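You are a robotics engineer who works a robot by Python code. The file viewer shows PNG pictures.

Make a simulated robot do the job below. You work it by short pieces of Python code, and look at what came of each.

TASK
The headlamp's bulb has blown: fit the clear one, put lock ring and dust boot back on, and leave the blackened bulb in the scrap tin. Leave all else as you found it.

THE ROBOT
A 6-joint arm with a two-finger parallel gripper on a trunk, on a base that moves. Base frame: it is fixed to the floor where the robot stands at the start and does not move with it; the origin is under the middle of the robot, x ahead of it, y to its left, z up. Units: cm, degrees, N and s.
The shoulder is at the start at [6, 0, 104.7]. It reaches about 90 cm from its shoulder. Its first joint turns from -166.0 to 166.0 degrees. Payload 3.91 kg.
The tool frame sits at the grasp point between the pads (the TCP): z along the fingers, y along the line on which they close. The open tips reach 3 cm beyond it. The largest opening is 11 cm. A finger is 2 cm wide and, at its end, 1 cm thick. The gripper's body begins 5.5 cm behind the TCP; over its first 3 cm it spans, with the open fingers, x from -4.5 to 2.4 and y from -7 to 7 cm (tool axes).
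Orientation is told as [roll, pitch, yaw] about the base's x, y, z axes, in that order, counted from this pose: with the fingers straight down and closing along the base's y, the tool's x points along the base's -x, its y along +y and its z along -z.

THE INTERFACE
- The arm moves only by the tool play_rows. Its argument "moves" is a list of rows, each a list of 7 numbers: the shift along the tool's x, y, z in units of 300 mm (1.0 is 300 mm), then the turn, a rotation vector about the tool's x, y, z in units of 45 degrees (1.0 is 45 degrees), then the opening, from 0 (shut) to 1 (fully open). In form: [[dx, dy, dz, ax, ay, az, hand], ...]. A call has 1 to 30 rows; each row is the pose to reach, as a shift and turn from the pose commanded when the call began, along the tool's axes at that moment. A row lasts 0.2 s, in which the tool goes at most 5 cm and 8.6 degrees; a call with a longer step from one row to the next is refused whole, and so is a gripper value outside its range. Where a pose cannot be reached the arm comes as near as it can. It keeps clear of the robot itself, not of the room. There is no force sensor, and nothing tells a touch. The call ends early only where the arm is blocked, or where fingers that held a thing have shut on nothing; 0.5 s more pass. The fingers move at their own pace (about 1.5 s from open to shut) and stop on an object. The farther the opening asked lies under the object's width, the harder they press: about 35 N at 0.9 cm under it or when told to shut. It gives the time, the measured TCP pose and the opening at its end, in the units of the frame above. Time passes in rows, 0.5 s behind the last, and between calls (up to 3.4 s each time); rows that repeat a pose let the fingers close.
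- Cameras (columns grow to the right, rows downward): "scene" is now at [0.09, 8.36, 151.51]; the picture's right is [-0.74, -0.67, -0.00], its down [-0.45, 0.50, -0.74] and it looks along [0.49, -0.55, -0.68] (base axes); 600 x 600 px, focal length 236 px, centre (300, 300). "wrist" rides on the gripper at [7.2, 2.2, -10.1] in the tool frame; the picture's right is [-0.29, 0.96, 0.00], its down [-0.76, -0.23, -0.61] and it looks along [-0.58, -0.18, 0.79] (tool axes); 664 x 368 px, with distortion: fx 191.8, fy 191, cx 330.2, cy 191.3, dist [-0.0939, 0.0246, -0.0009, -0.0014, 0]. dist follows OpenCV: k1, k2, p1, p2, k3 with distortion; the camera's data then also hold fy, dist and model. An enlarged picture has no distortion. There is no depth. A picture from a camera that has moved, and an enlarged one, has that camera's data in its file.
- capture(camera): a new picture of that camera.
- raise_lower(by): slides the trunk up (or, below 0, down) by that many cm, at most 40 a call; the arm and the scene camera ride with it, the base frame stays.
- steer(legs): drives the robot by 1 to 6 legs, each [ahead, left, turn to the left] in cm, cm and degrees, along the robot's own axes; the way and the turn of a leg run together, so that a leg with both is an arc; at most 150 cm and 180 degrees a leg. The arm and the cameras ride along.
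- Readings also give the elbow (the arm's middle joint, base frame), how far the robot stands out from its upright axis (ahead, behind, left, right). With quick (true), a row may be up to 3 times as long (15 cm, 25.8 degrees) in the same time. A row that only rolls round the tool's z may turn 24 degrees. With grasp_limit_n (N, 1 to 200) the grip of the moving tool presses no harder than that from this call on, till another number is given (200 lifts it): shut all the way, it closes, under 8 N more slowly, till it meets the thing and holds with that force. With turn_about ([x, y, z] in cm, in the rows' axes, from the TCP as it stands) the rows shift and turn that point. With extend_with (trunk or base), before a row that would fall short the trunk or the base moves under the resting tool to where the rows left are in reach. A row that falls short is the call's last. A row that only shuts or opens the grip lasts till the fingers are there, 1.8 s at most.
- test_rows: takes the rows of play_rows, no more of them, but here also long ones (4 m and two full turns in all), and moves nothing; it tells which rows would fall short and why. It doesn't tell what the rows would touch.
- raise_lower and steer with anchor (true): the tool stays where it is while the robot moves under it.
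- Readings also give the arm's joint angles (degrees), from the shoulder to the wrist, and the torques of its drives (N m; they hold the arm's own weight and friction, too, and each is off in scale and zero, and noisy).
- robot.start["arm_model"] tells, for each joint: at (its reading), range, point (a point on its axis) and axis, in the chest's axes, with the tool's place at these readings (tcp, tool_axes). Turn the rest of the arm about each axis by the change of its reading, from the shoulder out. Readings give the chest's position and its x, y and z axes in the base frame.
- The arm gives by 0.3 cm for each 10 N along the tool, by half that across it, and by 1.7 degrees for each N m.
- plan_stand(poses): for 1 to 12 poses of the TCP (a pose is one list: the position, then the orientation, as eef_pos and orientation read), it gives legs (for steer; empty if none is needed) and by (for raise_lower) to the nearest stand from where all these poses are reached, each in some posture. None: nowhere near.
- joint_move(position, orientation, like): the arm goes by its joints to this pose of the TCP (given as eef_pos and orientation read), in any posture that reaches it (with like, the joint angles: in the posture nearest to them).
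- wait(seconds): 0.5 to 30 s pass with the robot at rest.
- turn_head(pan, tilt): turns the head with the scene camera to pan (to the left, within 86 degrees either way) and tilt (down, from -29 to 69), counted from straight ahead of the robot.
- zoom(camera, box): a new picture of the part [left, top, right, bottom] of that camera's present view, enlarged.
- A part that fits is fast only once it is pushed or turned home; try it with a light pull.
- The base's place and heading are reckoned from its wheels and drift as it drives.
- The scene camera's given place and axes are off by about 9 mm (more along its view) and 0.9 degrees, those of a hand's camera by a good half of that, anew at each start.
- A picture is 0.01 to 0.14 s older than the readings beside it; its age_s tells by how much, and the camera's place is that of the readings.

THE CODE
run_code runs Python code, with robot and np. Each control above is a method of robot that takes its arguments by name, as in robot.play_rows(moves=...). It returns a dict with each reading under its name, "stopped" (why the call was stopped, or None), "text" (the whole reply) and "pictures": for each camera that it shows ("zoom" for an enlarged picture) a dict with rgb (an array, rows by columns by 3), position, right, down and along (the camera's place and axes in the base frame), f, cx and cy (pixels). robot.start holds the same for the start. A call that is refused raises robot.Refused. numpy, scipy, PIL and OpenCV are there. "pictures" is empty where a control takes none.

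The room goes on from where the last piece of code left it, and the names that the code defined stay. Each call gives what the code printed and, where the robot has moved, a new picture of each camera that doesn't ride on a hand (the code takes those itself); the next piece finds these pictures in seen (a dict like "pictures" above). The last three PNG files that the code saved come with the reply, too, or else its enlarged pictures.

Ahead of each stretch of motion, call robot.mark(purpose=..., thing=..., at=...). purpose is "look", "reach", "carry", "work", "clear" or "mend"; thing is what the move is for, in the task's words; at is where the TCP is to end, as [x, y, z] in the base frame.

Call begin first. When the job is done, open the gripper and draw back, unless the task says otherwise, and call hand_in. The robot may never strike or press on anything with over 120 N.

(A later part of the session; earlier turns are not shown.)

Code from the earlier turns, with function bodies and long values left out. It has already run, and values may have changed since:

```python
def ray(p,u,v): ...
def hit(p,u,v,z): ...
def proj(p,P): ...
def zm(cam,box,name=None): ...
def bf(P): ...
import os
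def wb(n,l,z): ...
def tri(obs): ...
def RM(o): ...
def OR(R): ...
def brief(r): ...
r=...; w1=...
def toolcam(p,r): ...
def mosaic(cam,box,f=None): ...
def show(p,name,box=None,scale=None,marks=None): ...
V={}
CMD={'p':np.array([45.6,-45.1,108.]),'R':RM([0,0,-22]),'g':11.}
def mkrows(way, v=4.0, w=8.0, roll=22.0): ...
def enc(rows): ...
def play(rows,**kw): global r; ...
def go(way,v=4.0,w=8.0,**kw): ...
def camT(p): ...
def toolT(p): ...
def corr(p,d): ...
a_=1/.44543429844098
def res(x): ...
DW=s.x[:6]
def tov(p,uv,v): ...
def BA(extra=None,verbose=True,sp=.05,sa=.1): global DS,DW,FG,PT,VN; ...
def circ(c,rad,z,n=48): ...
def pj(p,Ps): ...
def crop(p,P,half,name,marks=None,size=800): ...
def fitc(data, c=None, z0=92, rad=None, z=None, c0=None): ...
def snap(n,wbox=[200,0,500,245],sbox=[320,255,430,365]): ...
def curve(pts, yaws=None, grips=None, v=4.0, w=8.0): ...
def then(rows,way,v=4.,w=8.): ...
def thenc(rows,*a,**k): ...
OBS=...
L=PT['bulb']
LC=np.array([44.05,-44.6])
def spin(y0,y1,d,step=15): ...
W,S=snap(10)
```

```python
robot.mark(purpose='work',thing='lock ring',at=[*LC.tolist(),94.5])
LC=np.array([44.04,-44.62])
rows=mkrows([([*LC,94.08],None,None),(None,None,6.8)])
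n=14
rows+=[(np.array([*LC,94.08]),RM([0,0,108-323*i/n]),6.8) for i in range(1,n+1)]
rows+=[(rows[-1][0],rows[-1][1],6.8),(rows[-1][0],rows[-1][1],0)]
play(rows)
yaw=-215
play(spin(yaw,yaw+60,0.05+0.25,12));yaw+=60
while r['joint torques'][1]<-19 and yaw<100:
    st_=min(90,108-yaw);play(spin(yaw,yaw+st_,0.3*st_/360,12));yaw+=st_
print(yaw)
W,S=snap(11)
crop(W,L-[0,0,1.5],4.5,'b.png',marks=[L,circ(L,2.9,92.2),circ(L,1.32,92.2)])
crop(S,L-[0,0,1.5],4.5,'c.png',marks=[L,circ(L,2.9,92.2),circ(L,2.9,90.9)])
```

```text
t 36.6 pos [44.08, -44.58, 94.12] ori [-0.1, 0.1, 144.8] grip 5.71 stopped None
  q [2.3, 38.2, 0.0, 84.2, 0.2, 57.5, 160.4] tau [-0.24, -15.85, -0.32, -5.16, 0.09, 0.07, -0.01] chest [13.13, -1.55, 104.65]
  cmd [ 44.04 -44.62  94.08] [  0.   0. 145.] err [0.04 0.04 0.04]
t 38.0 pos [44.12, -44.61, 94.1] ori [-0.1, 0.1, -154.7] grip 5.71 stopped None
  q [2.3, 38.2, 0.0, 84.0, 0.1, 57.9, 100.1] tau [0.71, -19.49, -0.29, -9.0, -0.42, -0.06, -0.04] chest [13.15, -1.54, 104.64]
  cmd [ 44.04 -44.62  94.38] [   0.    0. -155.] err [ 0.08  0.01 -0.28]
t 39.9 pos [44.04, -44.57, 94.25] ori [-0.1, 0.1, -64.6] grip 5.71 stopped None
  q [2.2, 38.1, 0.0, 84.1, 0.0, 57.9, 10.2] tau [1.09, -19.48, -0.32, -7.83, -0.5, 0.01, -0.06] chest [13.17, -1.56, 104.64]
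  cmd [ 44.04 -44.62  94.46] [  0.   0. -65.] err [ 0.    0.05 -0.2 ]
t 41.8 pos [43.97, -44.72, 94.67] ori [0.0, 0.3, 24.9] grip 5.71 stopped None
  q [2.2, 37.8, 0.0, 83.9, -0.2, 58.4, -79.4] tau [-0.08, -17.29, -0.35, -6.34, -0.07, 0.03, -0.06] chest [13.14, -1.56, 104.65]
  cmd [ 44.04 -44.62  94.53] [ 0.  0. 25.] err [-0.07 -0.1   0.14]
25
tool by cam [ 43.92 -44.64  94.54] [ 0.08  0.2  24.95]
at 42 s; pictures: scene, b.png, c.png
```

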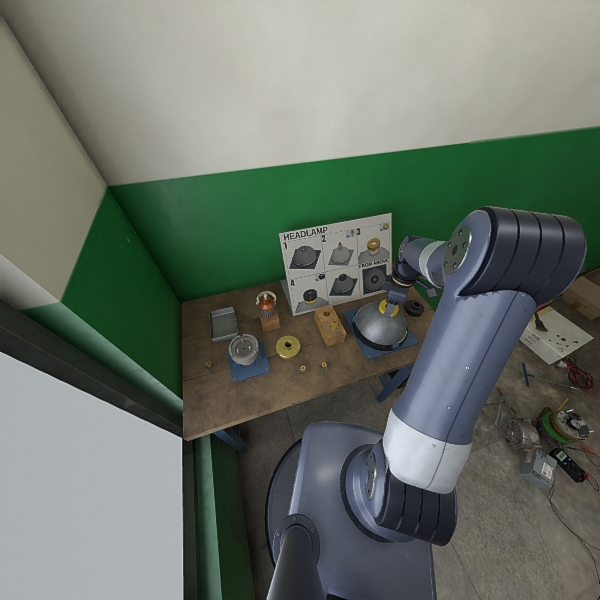

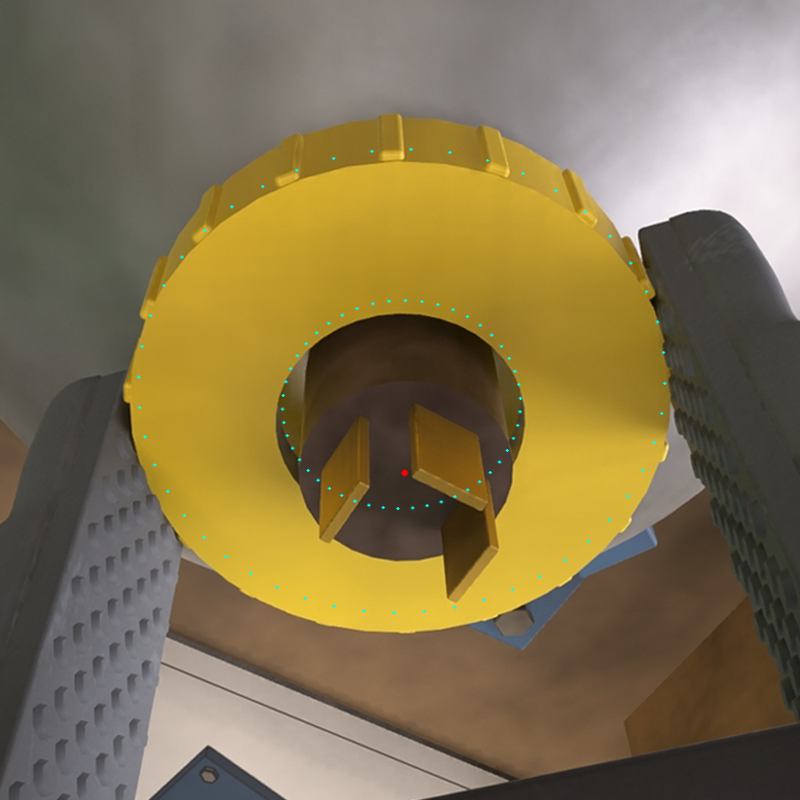

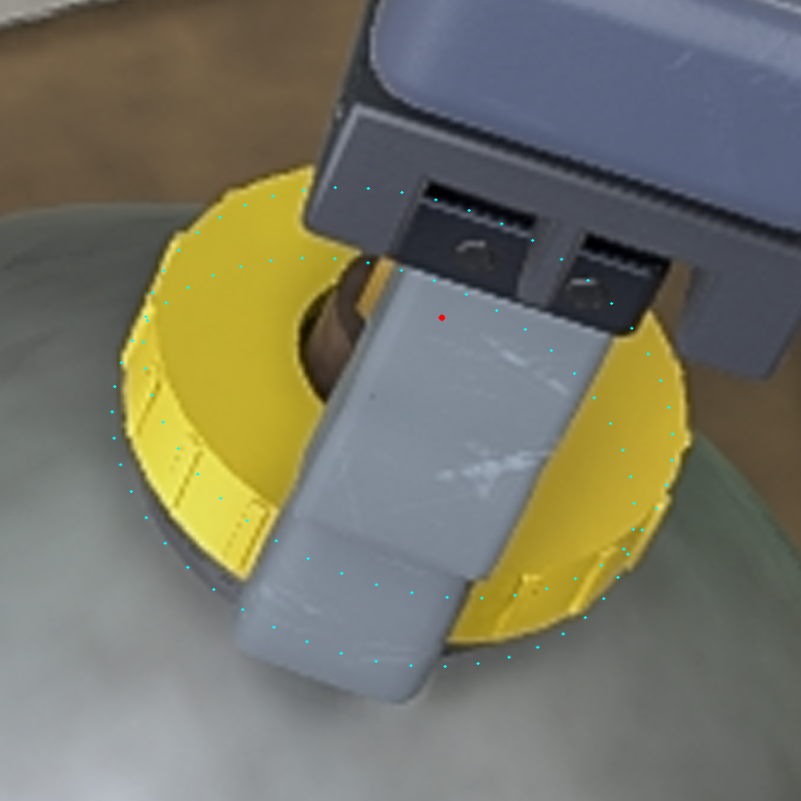

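```python
RING=wb(49.3,-8.2,83.25)
robot.mark(purpose='carry',thing='lock ring',at=RING.round(2).tolist())
go([([44.09,-44.58,95.6],None,None,.55),([44.09,-44.58,99.3],None,None,1.3)])
W,S=snap(12)
crop(W,L-[0,0,0],6,'b.png')
crop(S,L-[0,0,0],6,'c.png')
```

```text
t 43.2 pos [44.1, -44.52, 99.4] ori [0.0, 0.1, 24.8] grip 5.71 stopped None
  q [2.1, 33.7, 0.0, 81.0, -0.2, 65.3, -79.2] tau [-0.37, -15.59, -0.29, -6.69, 0.03, 0.04, -0.01] chest [13.13, -1.54, 104.64]
  cmd [ 44.09 -44.58  99.3 ] [ 0.  0. 25.] err [0.01 0.06 0.1 ]
tool by cam [ 44.08 -44.57  99.26] [ 0.14  0.19 24.77]
at 43 s; pictures: scene, b.png, c.png
```

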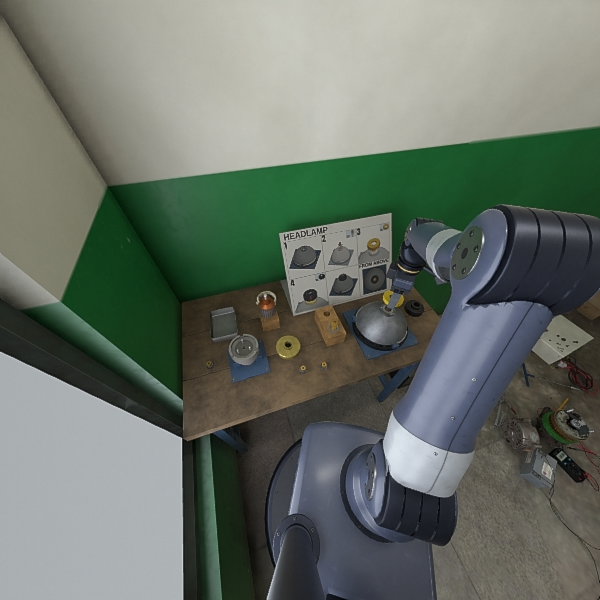

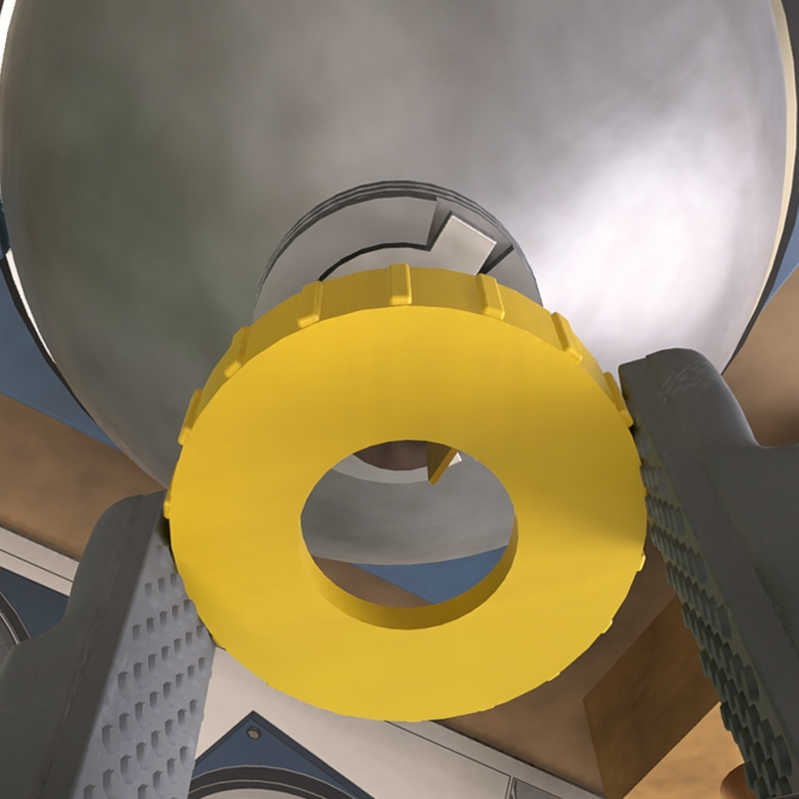

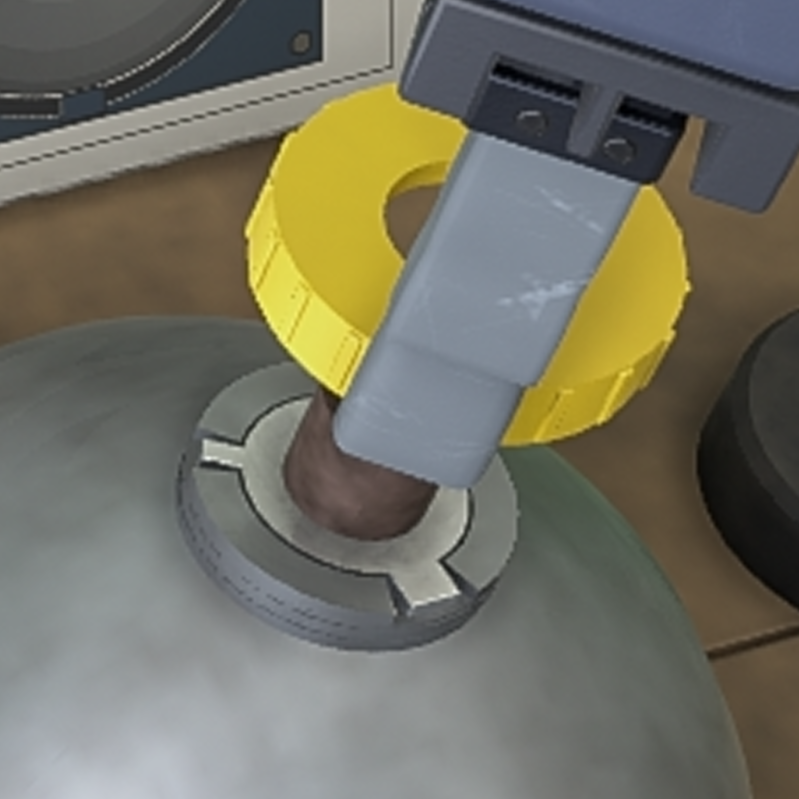

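```python
rows=curve([wb(52.5,-14.5,99),wb(49.3,-8.2,92.5),wb(49.3,-8.2,84.5)],(25,25),v=3.3)
rows=then(rows,[(RING,None,None,.45)])
play(rows)
W,S=snap(13,[130,0,630,245],[300,280,430,385]);print(show(W,'a.png'),show(S,'b.png'))
```

```text
t 45.8 pos [42.46, -26.18, 83.32] ori [0.0, 0.1, 24.8] grip 5.71 stopped None
  q [-14.6, 38.1, 0.0, 115.2, -0.3, 26.8, -62.3] tau [0.04, -14.09, -0.23, -2.39, 0.06, -0.04, -0.04] chest [13.15, -1.52, 104.64]
  cmd [ 42.52 -26.26  83.25] [ 0.  0. 25.] err [-0.06  0.08  0.07]
tool by cam [ 42.61 -26.24  83.25] [-0.05  0.14 24.9 ]
([0, 0, 3143, 1560], 0.44543429844098) ([0, 0, 780, 630], 1.5873015873015872)
at 46 s; pictures: scene, a.png, b.png
```

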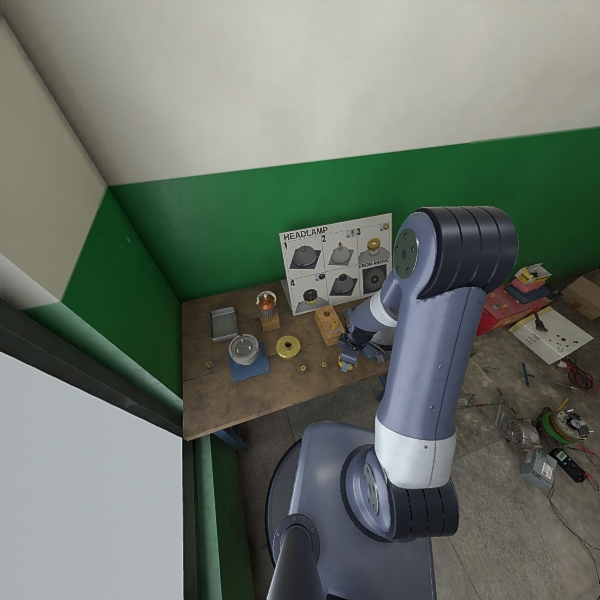

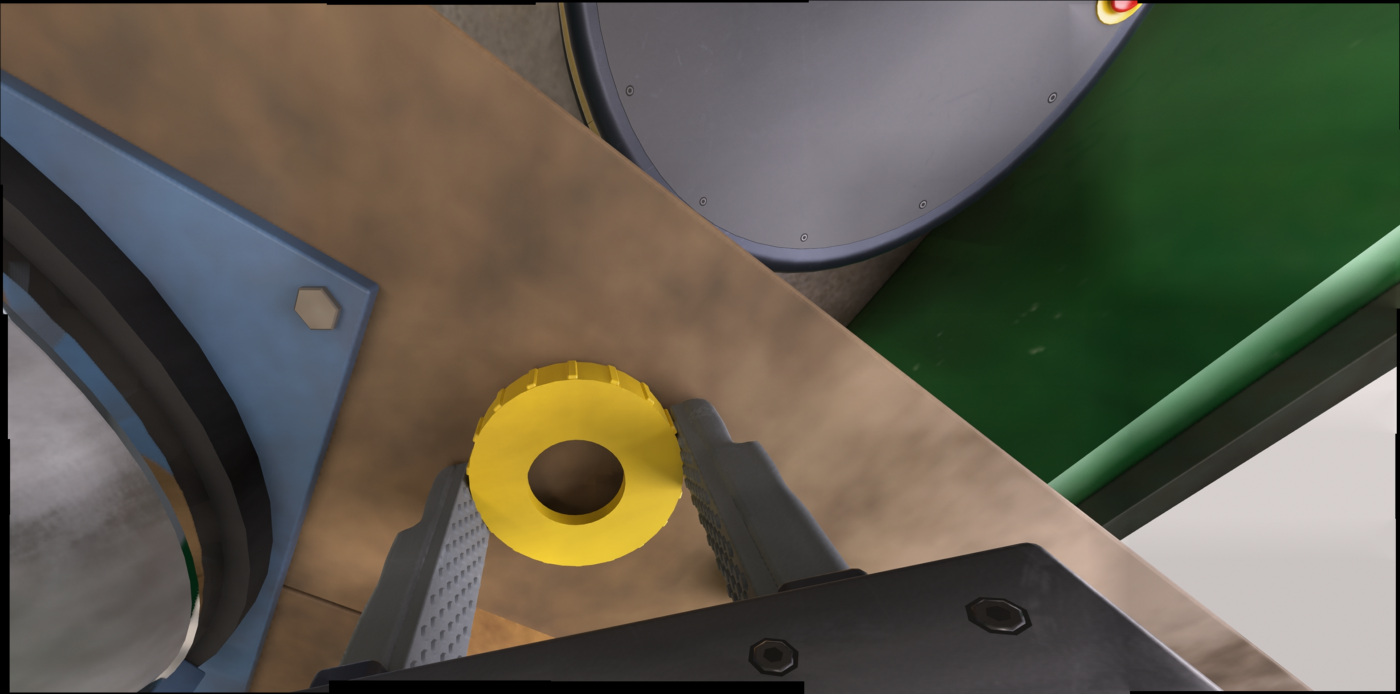

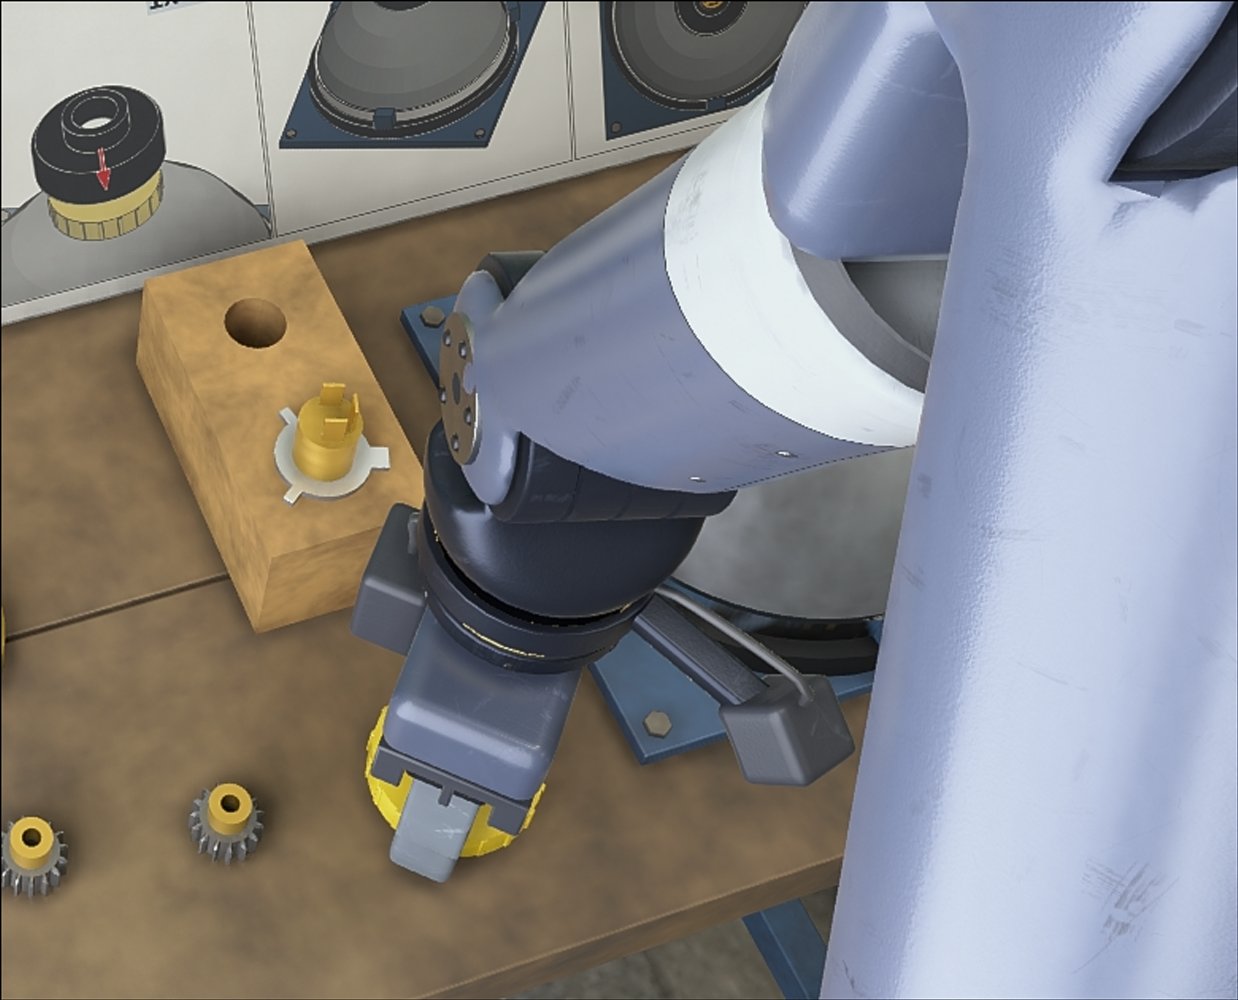

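```python
OBS+=[('boltFL','w13',np.array((315,308))*a_)]
BA(sp=.06,sa=.07,verbose=False);L=PT['bulb'];print(L)
NB0=wb(59.3,-7.1,86)
c1=crop(VN['w1'],NB0,3.6,'a.png');c2=crop(VN['w6'],NB0,3.8,'b.png');c3=crop(VN['s2'],NB0,3.2,'c.png')
c12=crop(corr(V['w12'],DW),L,6,'x.png');os.remove('x.png')
for uv in [(452,214),(497,241)]: print(hit(c12,*uv,91.45)-L)
```

```text
cost 47.8 133 DW [-0.42  0.19  0.73  0.19  0.39  0.03] [0.03 0.04 0.08 0.09 0.09 0.1 ] DS [-0.24 -0.5  -1.63 -0.61  0.56 -0.47] fing [0.96 3.   0.19]
bad [('bkBFR', 'w6', array([ 1.8, -3.2]))]
[ 44.00195129 -44.59551342  93.50521669]
[-2.21853632  0.51405906 -2.05521669]
[-1.91947435  1.2803683  -2.05521669]
at 46 s; pictures: a.png, b.png, c.png
```

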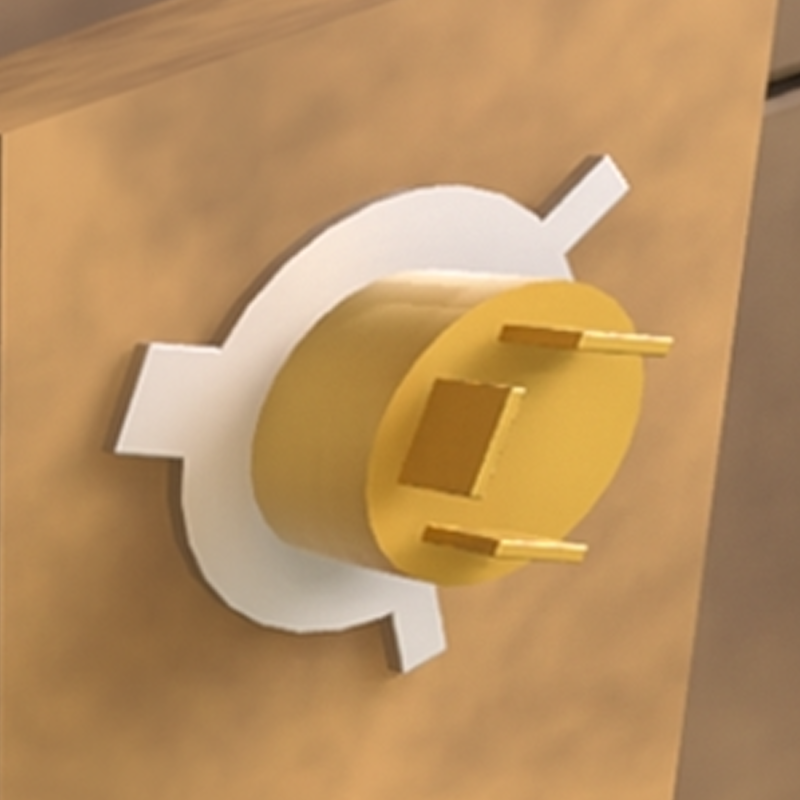

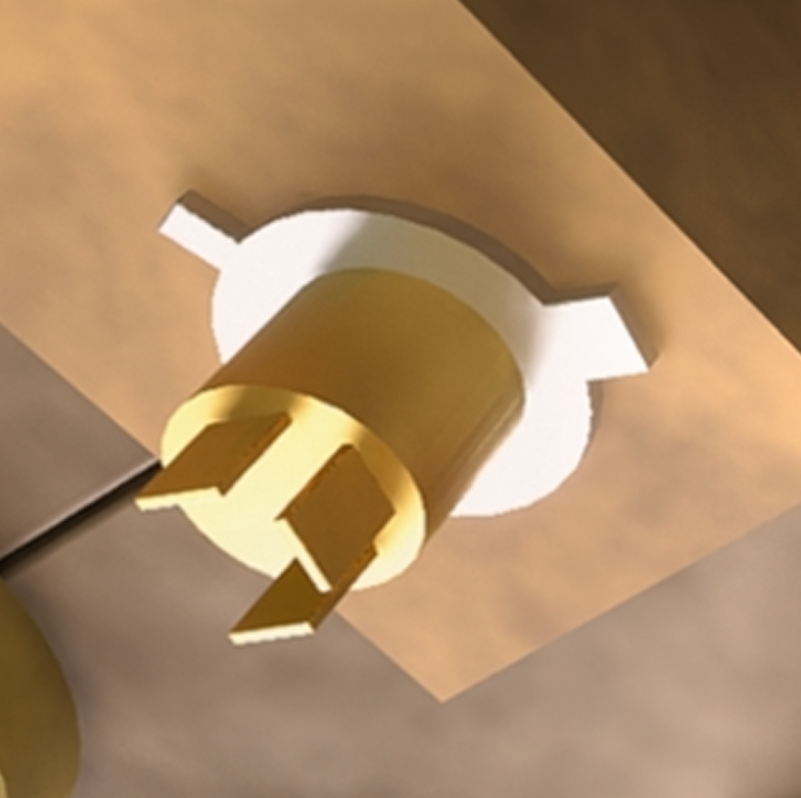

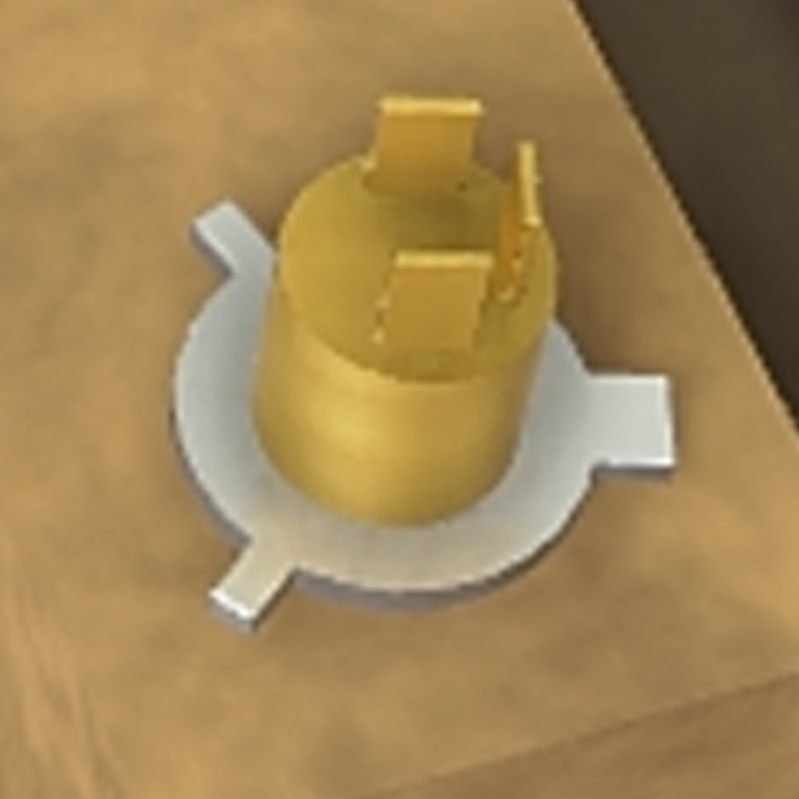

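```python
T={}
for k,o in {'wideF':[(c1,(149,344)),(c2,(649,369)),(c3,(672,463))],'wideB':[(c1,(115,452)),(c2,(609,296)),(c3,(667,376))],
 'nB1':[(c1,(405,672)),(c2,(179,202)),(c3,(229,200))],'nB2':[(c1,(446,649)),(c2,(159,230)),(c3,(192,222))],
 'nF1':[(c1,(608,155)),(c3,(250,620))],'nF2':[(c1,(630,187)),(c3,(211,596))],'top':[(c1,(505,433)),(c2,(293,488)),(c3,(417,266))]}.items():
    T[k],e=tri(o);print(k,T[k].round(2),e)
NB=fitc([(c1,[(445,184),(300,250),(183,490),(300,631),(210,580),(520,200)]),(c2,[(350,209),(212,310),(591,420),(490,516),(480,248)]),(c3,[(174,385),(400,591),(550,535),(215,505),(570,340)])],z0=85.4,c0=NB0[:2])
az=lambda v:np.degrees(np.arctan2(v[1],v[0]))
for a,b in(('wideF','wideB'),('nB1','nB2'),('nF1','nF2')):
    m=(T[a]+T[b])/2-NB[:3];print(az(m),np.linalg.norm(m[:2]),np.linalg.norm(T[a]-T[b]))
```

```text
wideF [ 50.5  -30.51  85.63] [0.02, 0.01, 0.03]
wideB [ 51.1  -31.07  85.65] [0.01, 0.01, 0.02]
nB1 [ 54.58 -29.56  85.63] [0.01, 0.02, 0.02]
nB2 [ 54.63 -29.17  85.64] [0.01, 0.01, 0.01]
nF1 [ 51.66 -26.88  85.62] [0.01, 0.01]
nF2 [ 52.01 -26.79  85.62] [0.01, 0.01]
top [ 52.34 -29.07  87.73] [0.02, 0.01, 0.01]
c [ 52.338 -29.084] z 85.65 r 1.704 rms 0.015
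-132.01507837420186 2.2955251218189194 0.8164865415251452
-7.099614543433131 2.281746616809868 0.3848837813024854
102.57992504696622 2.3044889741035113 0.364346124795839
at 46 s; pictures: none, as the robot has not moved
```

```python
RINGT=toolT(V['w13'])[1]
robot.mark(purpose='clear',thing='lock ring',at=wb(49.3,-8.2,88).round(2).tolist())
go([(None,None,6.8),(wb(49.3,-8.2,87.5),None,None,2.2)])
robot.mark(purpose='reach',thing='blackened bulb',at=[44.05,-44.6,94.95])
play(curve([wb(49.6,-9,93),wb(53,-15.5,98.7),[44.05,-44.6,99]],(25,100),grips=[6,5,4],v=4))
W,S=snap(14,[130,0,630,245])
ca=crop(W,L-[0,0,1.5],3.6,'a.png');cb=crop(S,L-[0,0,1],3.6,'b.png')
print(show(W,'c.png'))
```

```text
t 47.3 pos [42.41, -26.31, 87.38] ori [0.0, 0.1, 24.8] grip 6.82 stopped None
  q [-14.4, 30.9, 0.0, 114.9, -0.3, 34.3, -62.4] tau [-0.27, -11.74, -0.37, -3.76, 0.01, -0.07, -0.03] chest [13.14, -1.51, 104.64]
  cmd [ 42.52 -26.26  87.5 ] [ 0.  0. 25.] err [-0.11 -0.05 -0.12]
t 49.8 pos [44.01, -44.6, 99.01] ori [-0.3, 0.0, 100.1] grip 3.91 stopped None
  q [2.4, 33.8, 0.0, 81.4, 0.2, 64.6, -154.8] tau [-0.05, -16.48, -0.25, -6.26, 0.08, -0.12, 0.01] chest [13.13, -1.54, 104.64]
  cmd [ 44.05 -44.6   99.  ] [  0.   0. 100.] err [-0.04  0.    0.01]
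tool by cam [ 43.83 -44.62  99.1 ] [-1.700e-01 -2.000e-02  9.996e+01]
([0, 0, 3143, 1560], 0.44543429844098)
at 50 s; pictures: scene, a.png, b.png, c.png
```

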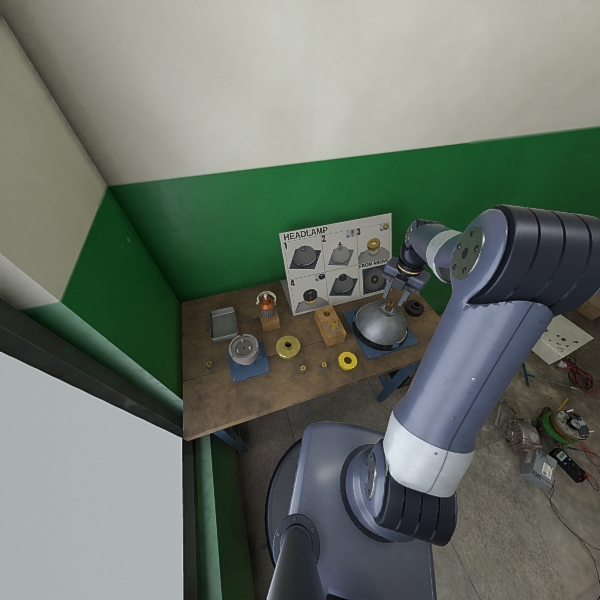

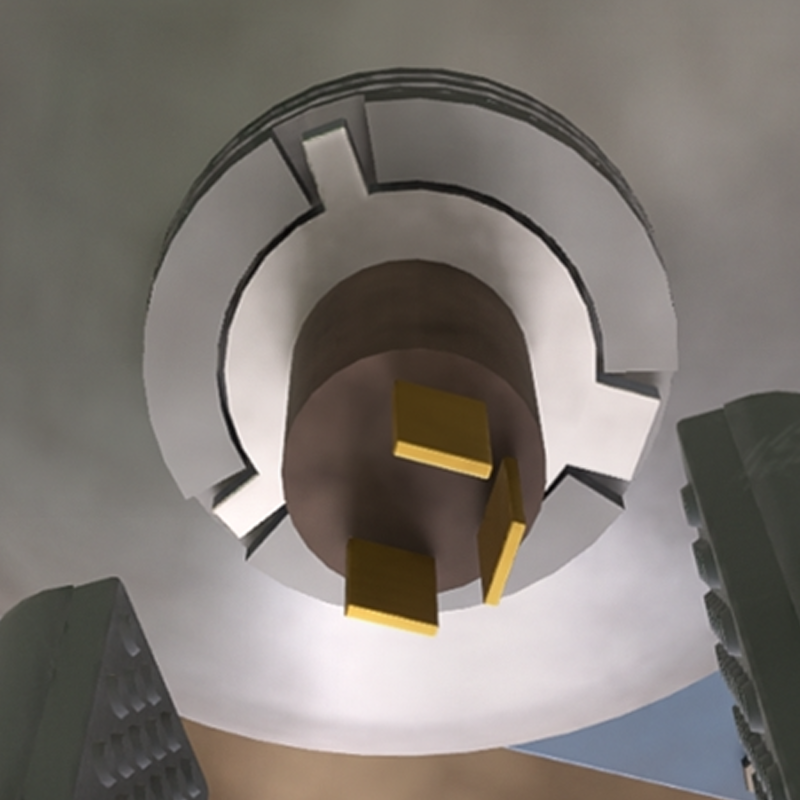

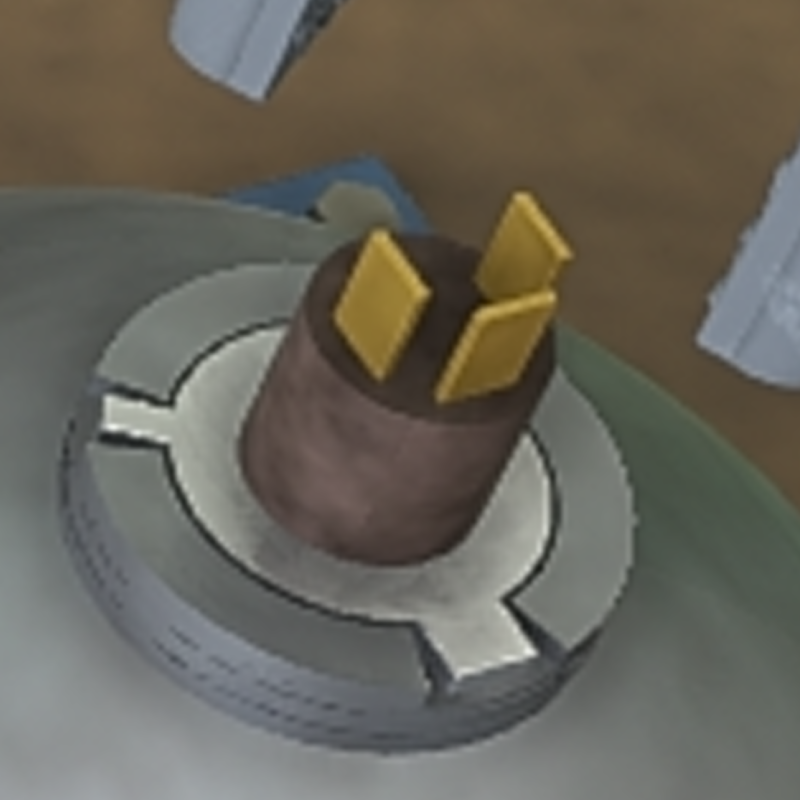

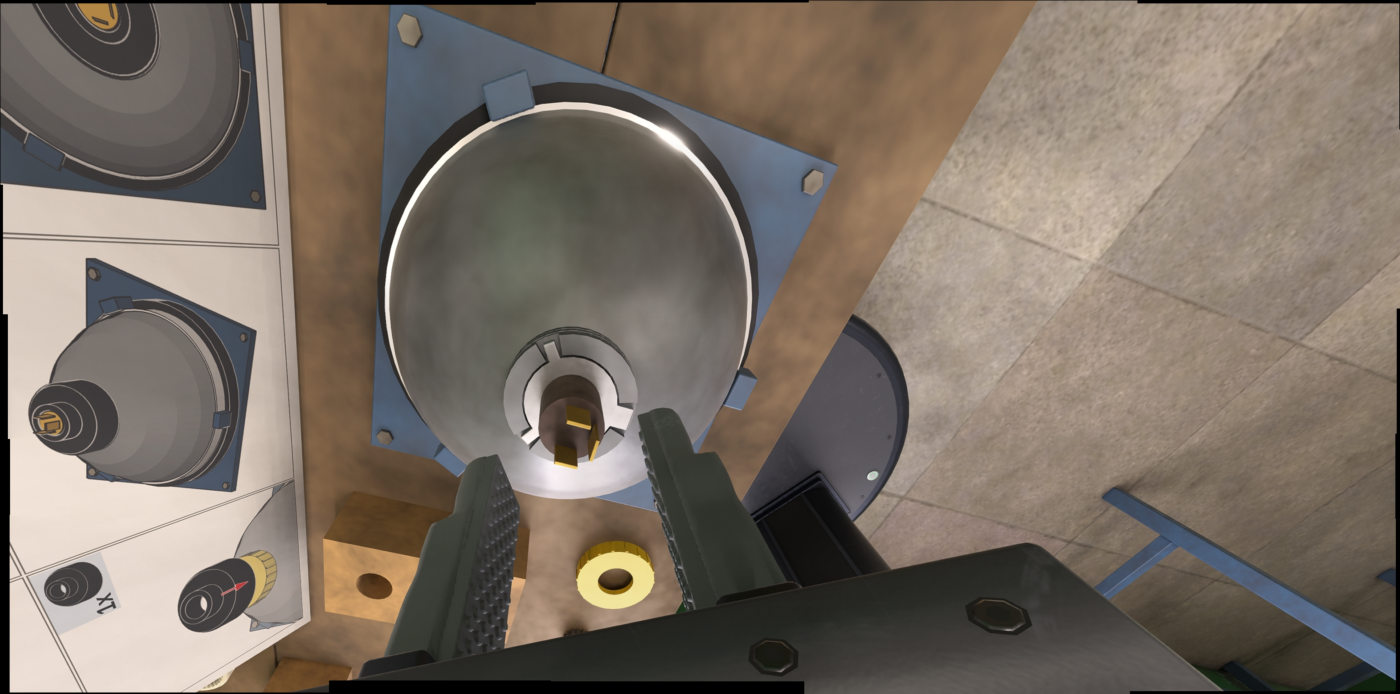

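```python
for k,uv in {'boltBR':(409.5,30),'boltFR':(813.5,182.5),'boltBL':(384.5,437.5),'plFR':(838,165),'plBL':(371,443),'hole':(374.5,586),'bkTBL':(325,610)}.items(): OBS.append((k,'w14',np.array(uv)*a_))
for k,(a,b) in {'bulb':((413,473),(429,328)),'cL0':((186,497),(95,376)),'cL1':((246,560),(88,443)),'cW0':((624,507),(431,702)),'cW1':((676,371),(568,648)),
   'tL0':((213,510),(104,395)),'tL1':((240,538),(102,430)),'tW0':((630,480),(457,680)),'tW1':((659,400),(539,654))}.items():
    OBS.append((k,'w14',tov(ca,a,'w14')));OBS.append((k,'s14',tov(cb,b,'s14')))
e_=1/1.5151515151515151
show(V['s14'],'a.png')
sc_=crop(VN['s1'],wb(68,24,83),17,'b.png',size=1000)
```

```text
at 50 s; pictures: a.png, b.png
```

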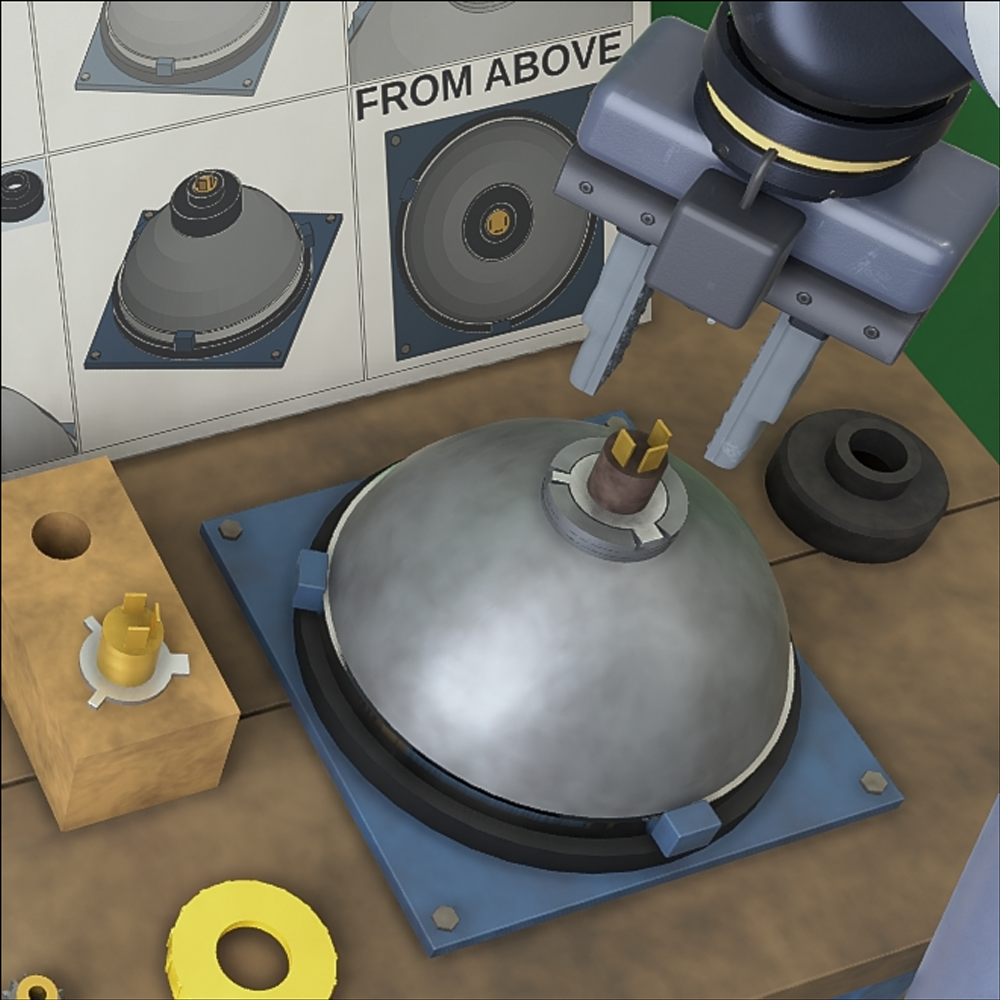

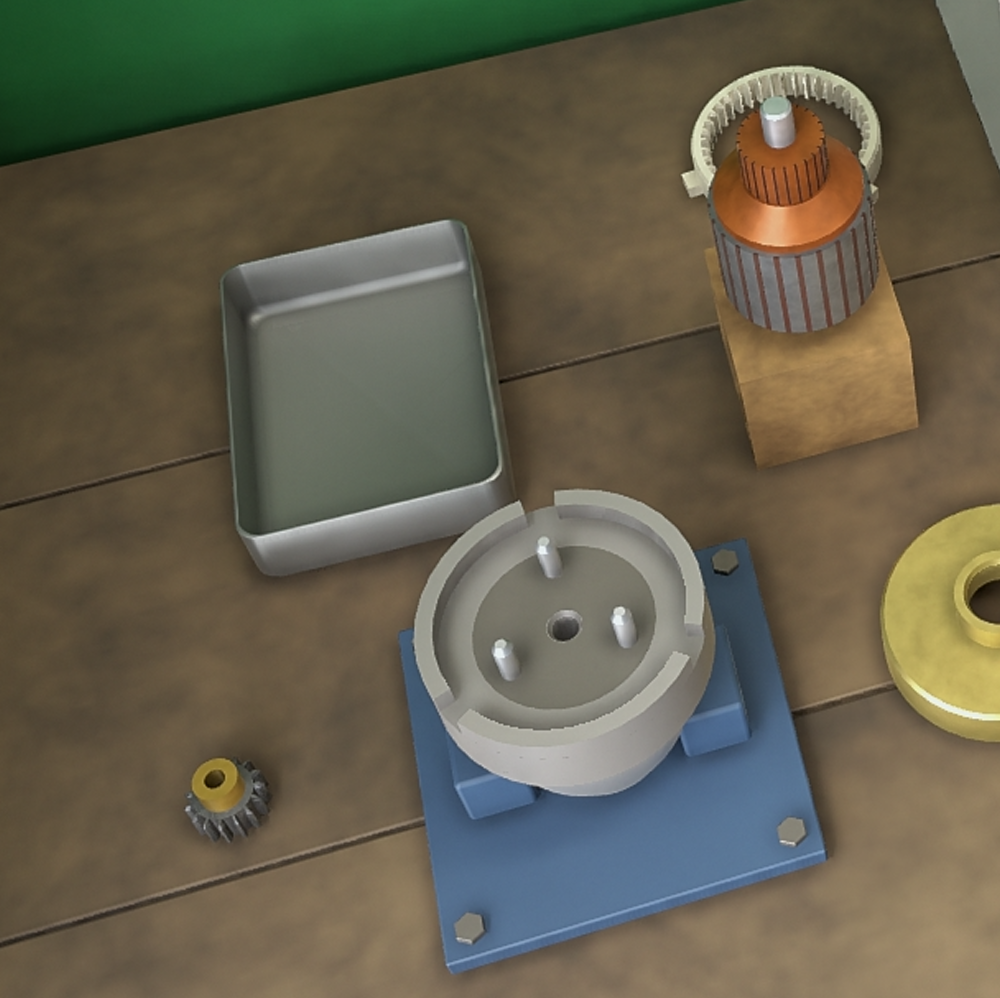

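```python
for k,uv in {'boltFL':(445.5,917),'boltFR':(874.5,781),'boltBL':(231,528),'plFR':(903,798),'plBL':(201,521),'hole':(61.5,536)}.items(): OBS.append((k,'s14',np.array(uv)*e_))
ex=lambda X:[(X['cL0'][2]-X[k][2])/.01 for k in('cL1','cW0','cW1')]+[(X['tL0'][2]-X[k][2])/.01 for k in('tL1','tW0','tW1')]
BA(extra=ex,sp=.07,sa=.09);L=PT['bulb']
def re(c,v):
    q=dict(c);q.update({k:VN[v][k] for k in('position','right','down','along')});return q
ca=re(ca,'w14');cb=re(cb,'s14');sc_=re(sc_,'s1')
ZC=PT['cL0'][2];ZF=PT['tL0'][2]
PT['cR0']=hit(ca,365,100,ZC);PT['cR1']=hit(ca,273,135,ZC);PT['tR0']=hit(ca,345,127,ZF);PT['tR1']=hit(ca,303,141,ZF)
for k in('cW','cL','cR','tW','tL','tR'):
    m=(PT[k+'0']+PT[k+'1'])/2-L;print(k,round(az(m),1),np.linalg.norm(m[:2]).round(2),np.linalg.norm(PT[k+'0']-PT[k+'1']).round(2))
fitc([(ca,[(218,375),(410,181),(604,370),(245,467),(322,203),(568,466),(285,505)])],z=ZC)
fitc([(ca,[(227,375),(410,190),(597,375),(257,473),(326,209)])],z=ZF)
fitc([(ca,[(143,370),(415,98),(677,360),(460,609),(300,592)])],z=ZC)
for h in(82.5,83,83.5): print('tin',h,[bf(hit(sc_,*uv,h)) for uv in[(243,535),(224,271),(462,221),(502,480)]],bf(hit(sc_,265,574,80.2)))
print('gear plate c',bf((hit(sc_,470,927,81)+hit(sc_,725,561,81))/2),[bf(hit(sc_,560,617,h)) for h in(87,88,89,90)],bf(hit(sc_,415,635,88.5)))
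print('armature',[bf(hit(sc_,775,108,h)) for h in(95,96,97,98)],bf(tri([(sc_,(775,108)),(VN['w1'],proj(VN['w1'],hit(corr(w1,DW),642,135,96)))])[0]))
```

```text
cost 51.6 177 DW [-0.42  0.18  0.74  0.17  0.38  0.02] [0.03 0.04 0.08 0.08 0.09 0.1 ] DS [-0.24 -0.49 -1.69 -0.61  0.56 -0.47] fing [0.96 3.   0.19]
w1 [ 0.01 -0.01  0.02  0.03  0.01  0.09]
s1 [ 0.01 -0.01  0.   -0.    0.01  0.01]
w2 [ 0.    0.01 -0.01 -0.02 -0.07  0.02]
s2 [ 0.  0.  0. -0. -0. -0.]
w3 [ 0.    0.02  0.02 -0.04  0.06 -0.08]
w4 [ 0.08  0.02  0.01  0.03 -0.07 -0.05]
w5 [-0.02 -0.03  0.1   0.02  0.02  0.02]
w6 [-0.04  0.01 -0.05 -0.05 -0.03 -0.1 ]
w13 [-0.11 -0.03 -0.01  0.    0.   -0.01]
w14 [ 0.06  0.01 -0.08  0.03 -0.04  0.08]
s14 [-0.01  0.    0.01 -0.    0.   -0.01]
boltFL [ 38.99 -32.74  81.06] [0.04 0.04 0.1 ]
boltFR [ 32.14 -49.57  81.06] [0.04 0.04 0.1 ]
boltBL [ 55.83 -39.61  81.06] [0.05 0.04 0.1 ]
plFR [ 31.05 -50.08  80.73] [0.05 0.05 0.12]
plBL [ 56.93 -39.12  80.71] [0.05 0.05 0.12]
gBR [66.19 -8.55 81.14] [0.13 0.13 0.15]
bkTFR [ 48.26 -30.87  85.29] [0.05 0.05 0.11]
bkBFR [ 48.26 -30.87  80.11] [0.05 0.05 0.13]
hole [ 58.07 -31.41  85.31] [0.07 0.06 0.11]
bkTBL [ 62.09 -29.65  85.4 ] [0.08 0.08 0.12]
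yel [ 58.34 -14.5   82.76] [0.11 0.12 0.15]
cardBL [ 67.74 -24.17  80.43] [0.13 0.1  0.17]
cardBR [ 51.83 -63.01  80.54] [0.09 0.22 0.28]
abFR [ 66.92 -17.25  80.08] [0.12 0.11 0.13]
bulb [ 43.99 -44.6   93.51] [0.03 0.03 0.08]
boltBR [ 48.97 -56.43  81.06] [0.05 0.05 0.1 ]
plFL [ 38.5  -31.61  80.74] [0.05 0.05 0.15]
tFR [ 21.07 -61.41  80.13] [0.12 0.1  0.17]
seamR [ 36.08 -67.64  79.91] [0.08 0.1  0.14]
cL0 [ 46.24 -43.63  91.39] [0.04 0.05 0.1 ]
cL1 [ 45.78 -42.91  91.39] [0.04 0.05 0.1 ]
cW0 [ 42.07 -43.03  91.39] [0.04 0.05 0.1 ]
cW1 [ 41.55 -44.35  91.39] [0.04 0.04 0.1 ]
tL0 [ 46.01 -43.48  91.42] [0.04 0.05 0.1 ]
tL1 [ 45.8  -43.16  91.42] [0.04 0.05 0.1 ]
tW0 [ 42.01 -43.33  91.42] [0.04 0.05 0.1 ]
tW1 [ 41.71 -44.1   91.42] [0.04 0.04 0.1 ]
bad [('bkBFR', 'w6', array([ 1.9, -3.2]))]
cW 157.4 2.36 1.41
cL 33.3 2.42 0.86
cR -77.5 2.4 0.84
tW 157.3 2.3 0.83
tL 33.8 2.3 0.39
tR -77.4 2.27 0.38
c [ 43.987 -44.576] z 91.39 r 1.766 rms 0.013
c [ 43.976 -44.56 ] z 91.42 r 1.712 rms 0.008
c [ 43.987 -44.569] z 91.39 r 2.455 rms 0.001
tin 82.5 [array([69.5, 32.5, 82.5]), array([81.1, 32.3, 82.5]), array([80.8, 23.6, 82.5]), array([69.1, 23.9, 82.5])] [69.3 32.4 80.2]
tin 83 [array([69.2, 32.4, 83. ]), array([80.6, 32.2, 83. ]), array([80.4, 23.6, 83. ]), array([68.7, 23.8, 83. ])] [69.3 32.4 80.2]
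tin 83.5 [array([68.8, 32.3, 83.5]), array([80.2, 32.1, 83.5]), array([79.9, 23.5, 83.5]), array([68.4, 23.8, 83.5])] [69.3 32.4 80.2]
gear plate c [59.4 22.3 81. ] [array([60.6, 22.5, 87. ]), array([60. , 22.4, 88. ]), array([59.4, 22.3, 89. ]), array([58.9, 22.3, 90. ])] [60.4 26.6 88.5]
armature [array([72. , 12.4, 95. ]), array([71.1, 12.4, 96. ]), array([70.2, 12.5, 97. ]), array([69.4, 12.6, 98. ])] [71.4 12.4 95.6]
at 50 s; pictures: none, as the robot has not moved
```

```python
SEAT=np.array([43.985,-44.58,91.41])
robot.mark(purpose='reach',thing='blackened bulb',at=[44.12,-44.57,94.9])
go([([44.12,-44.57,96],None,3.4,2),([44.12,-44.57,94.9],None,3.3),(None,None,0)],grasp_limit_n=20)
W,S=snap(15)
crop(W,L-[0,0,1.5],3.6,'a.png')
robot.mark(purpose='carry',thing='blackened bulb',at=wb(73,28.5,86.5).round(1).tolist())
go([([44.12,-44.57,95.7],None,None,.4),([44.12,-44.57,102.5],None,None,1.4)])
W,S=snap(16)
ca=crop(W,L+[0,0,2],5,'b.png');cb=crop(S,L+[0,0,2.5],6,'c.png')
```

```text
t 52.0 pos [44.05, -44.55, 95.01] ori [0.0, -0.1, 100.0] grip 2.09 stopped None
  q [2.3, 37.5, 0.0, 83.6, 0.1, 59.0, -154.6] tau [0.48, -15.69, -0.29, -5.76, -0.05, -0.05, -0.07] chest [13.13, -1.54, 104.65]
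  cmd [ 44.12 -44.57  94.9 ] [  0.   0. 100.] err [-0.07  0.02  0.11]
tool by cam [ 44.03 -44.63  94.95] [-1.000e-02 -1.000e-01  9.997e+01]
t 53.8 pos [44.09, -44.55, 102.62] ori [0.1, -0.1, 99.9] grip 2.09 stopped None
  q [2.2, 31.4, 0.0, 78.3, 0.0, 70.4, -154.4] tau [-0.15, -15.31, -0.4, -7.17, 0.0, -0.01, -0.03] chest [13.13, -1.55, 104.64]
  cmd [ 44.12 -44.57 102.5 ] [  0.   0. 100.] err [-0.03  0.02  0.12]
tool by cam [ 44.03 -44.54 102.6 ] [ -0.    -0.17 100.01]
at 54 s; pictures: scene, a.png, b.png, c.png
```

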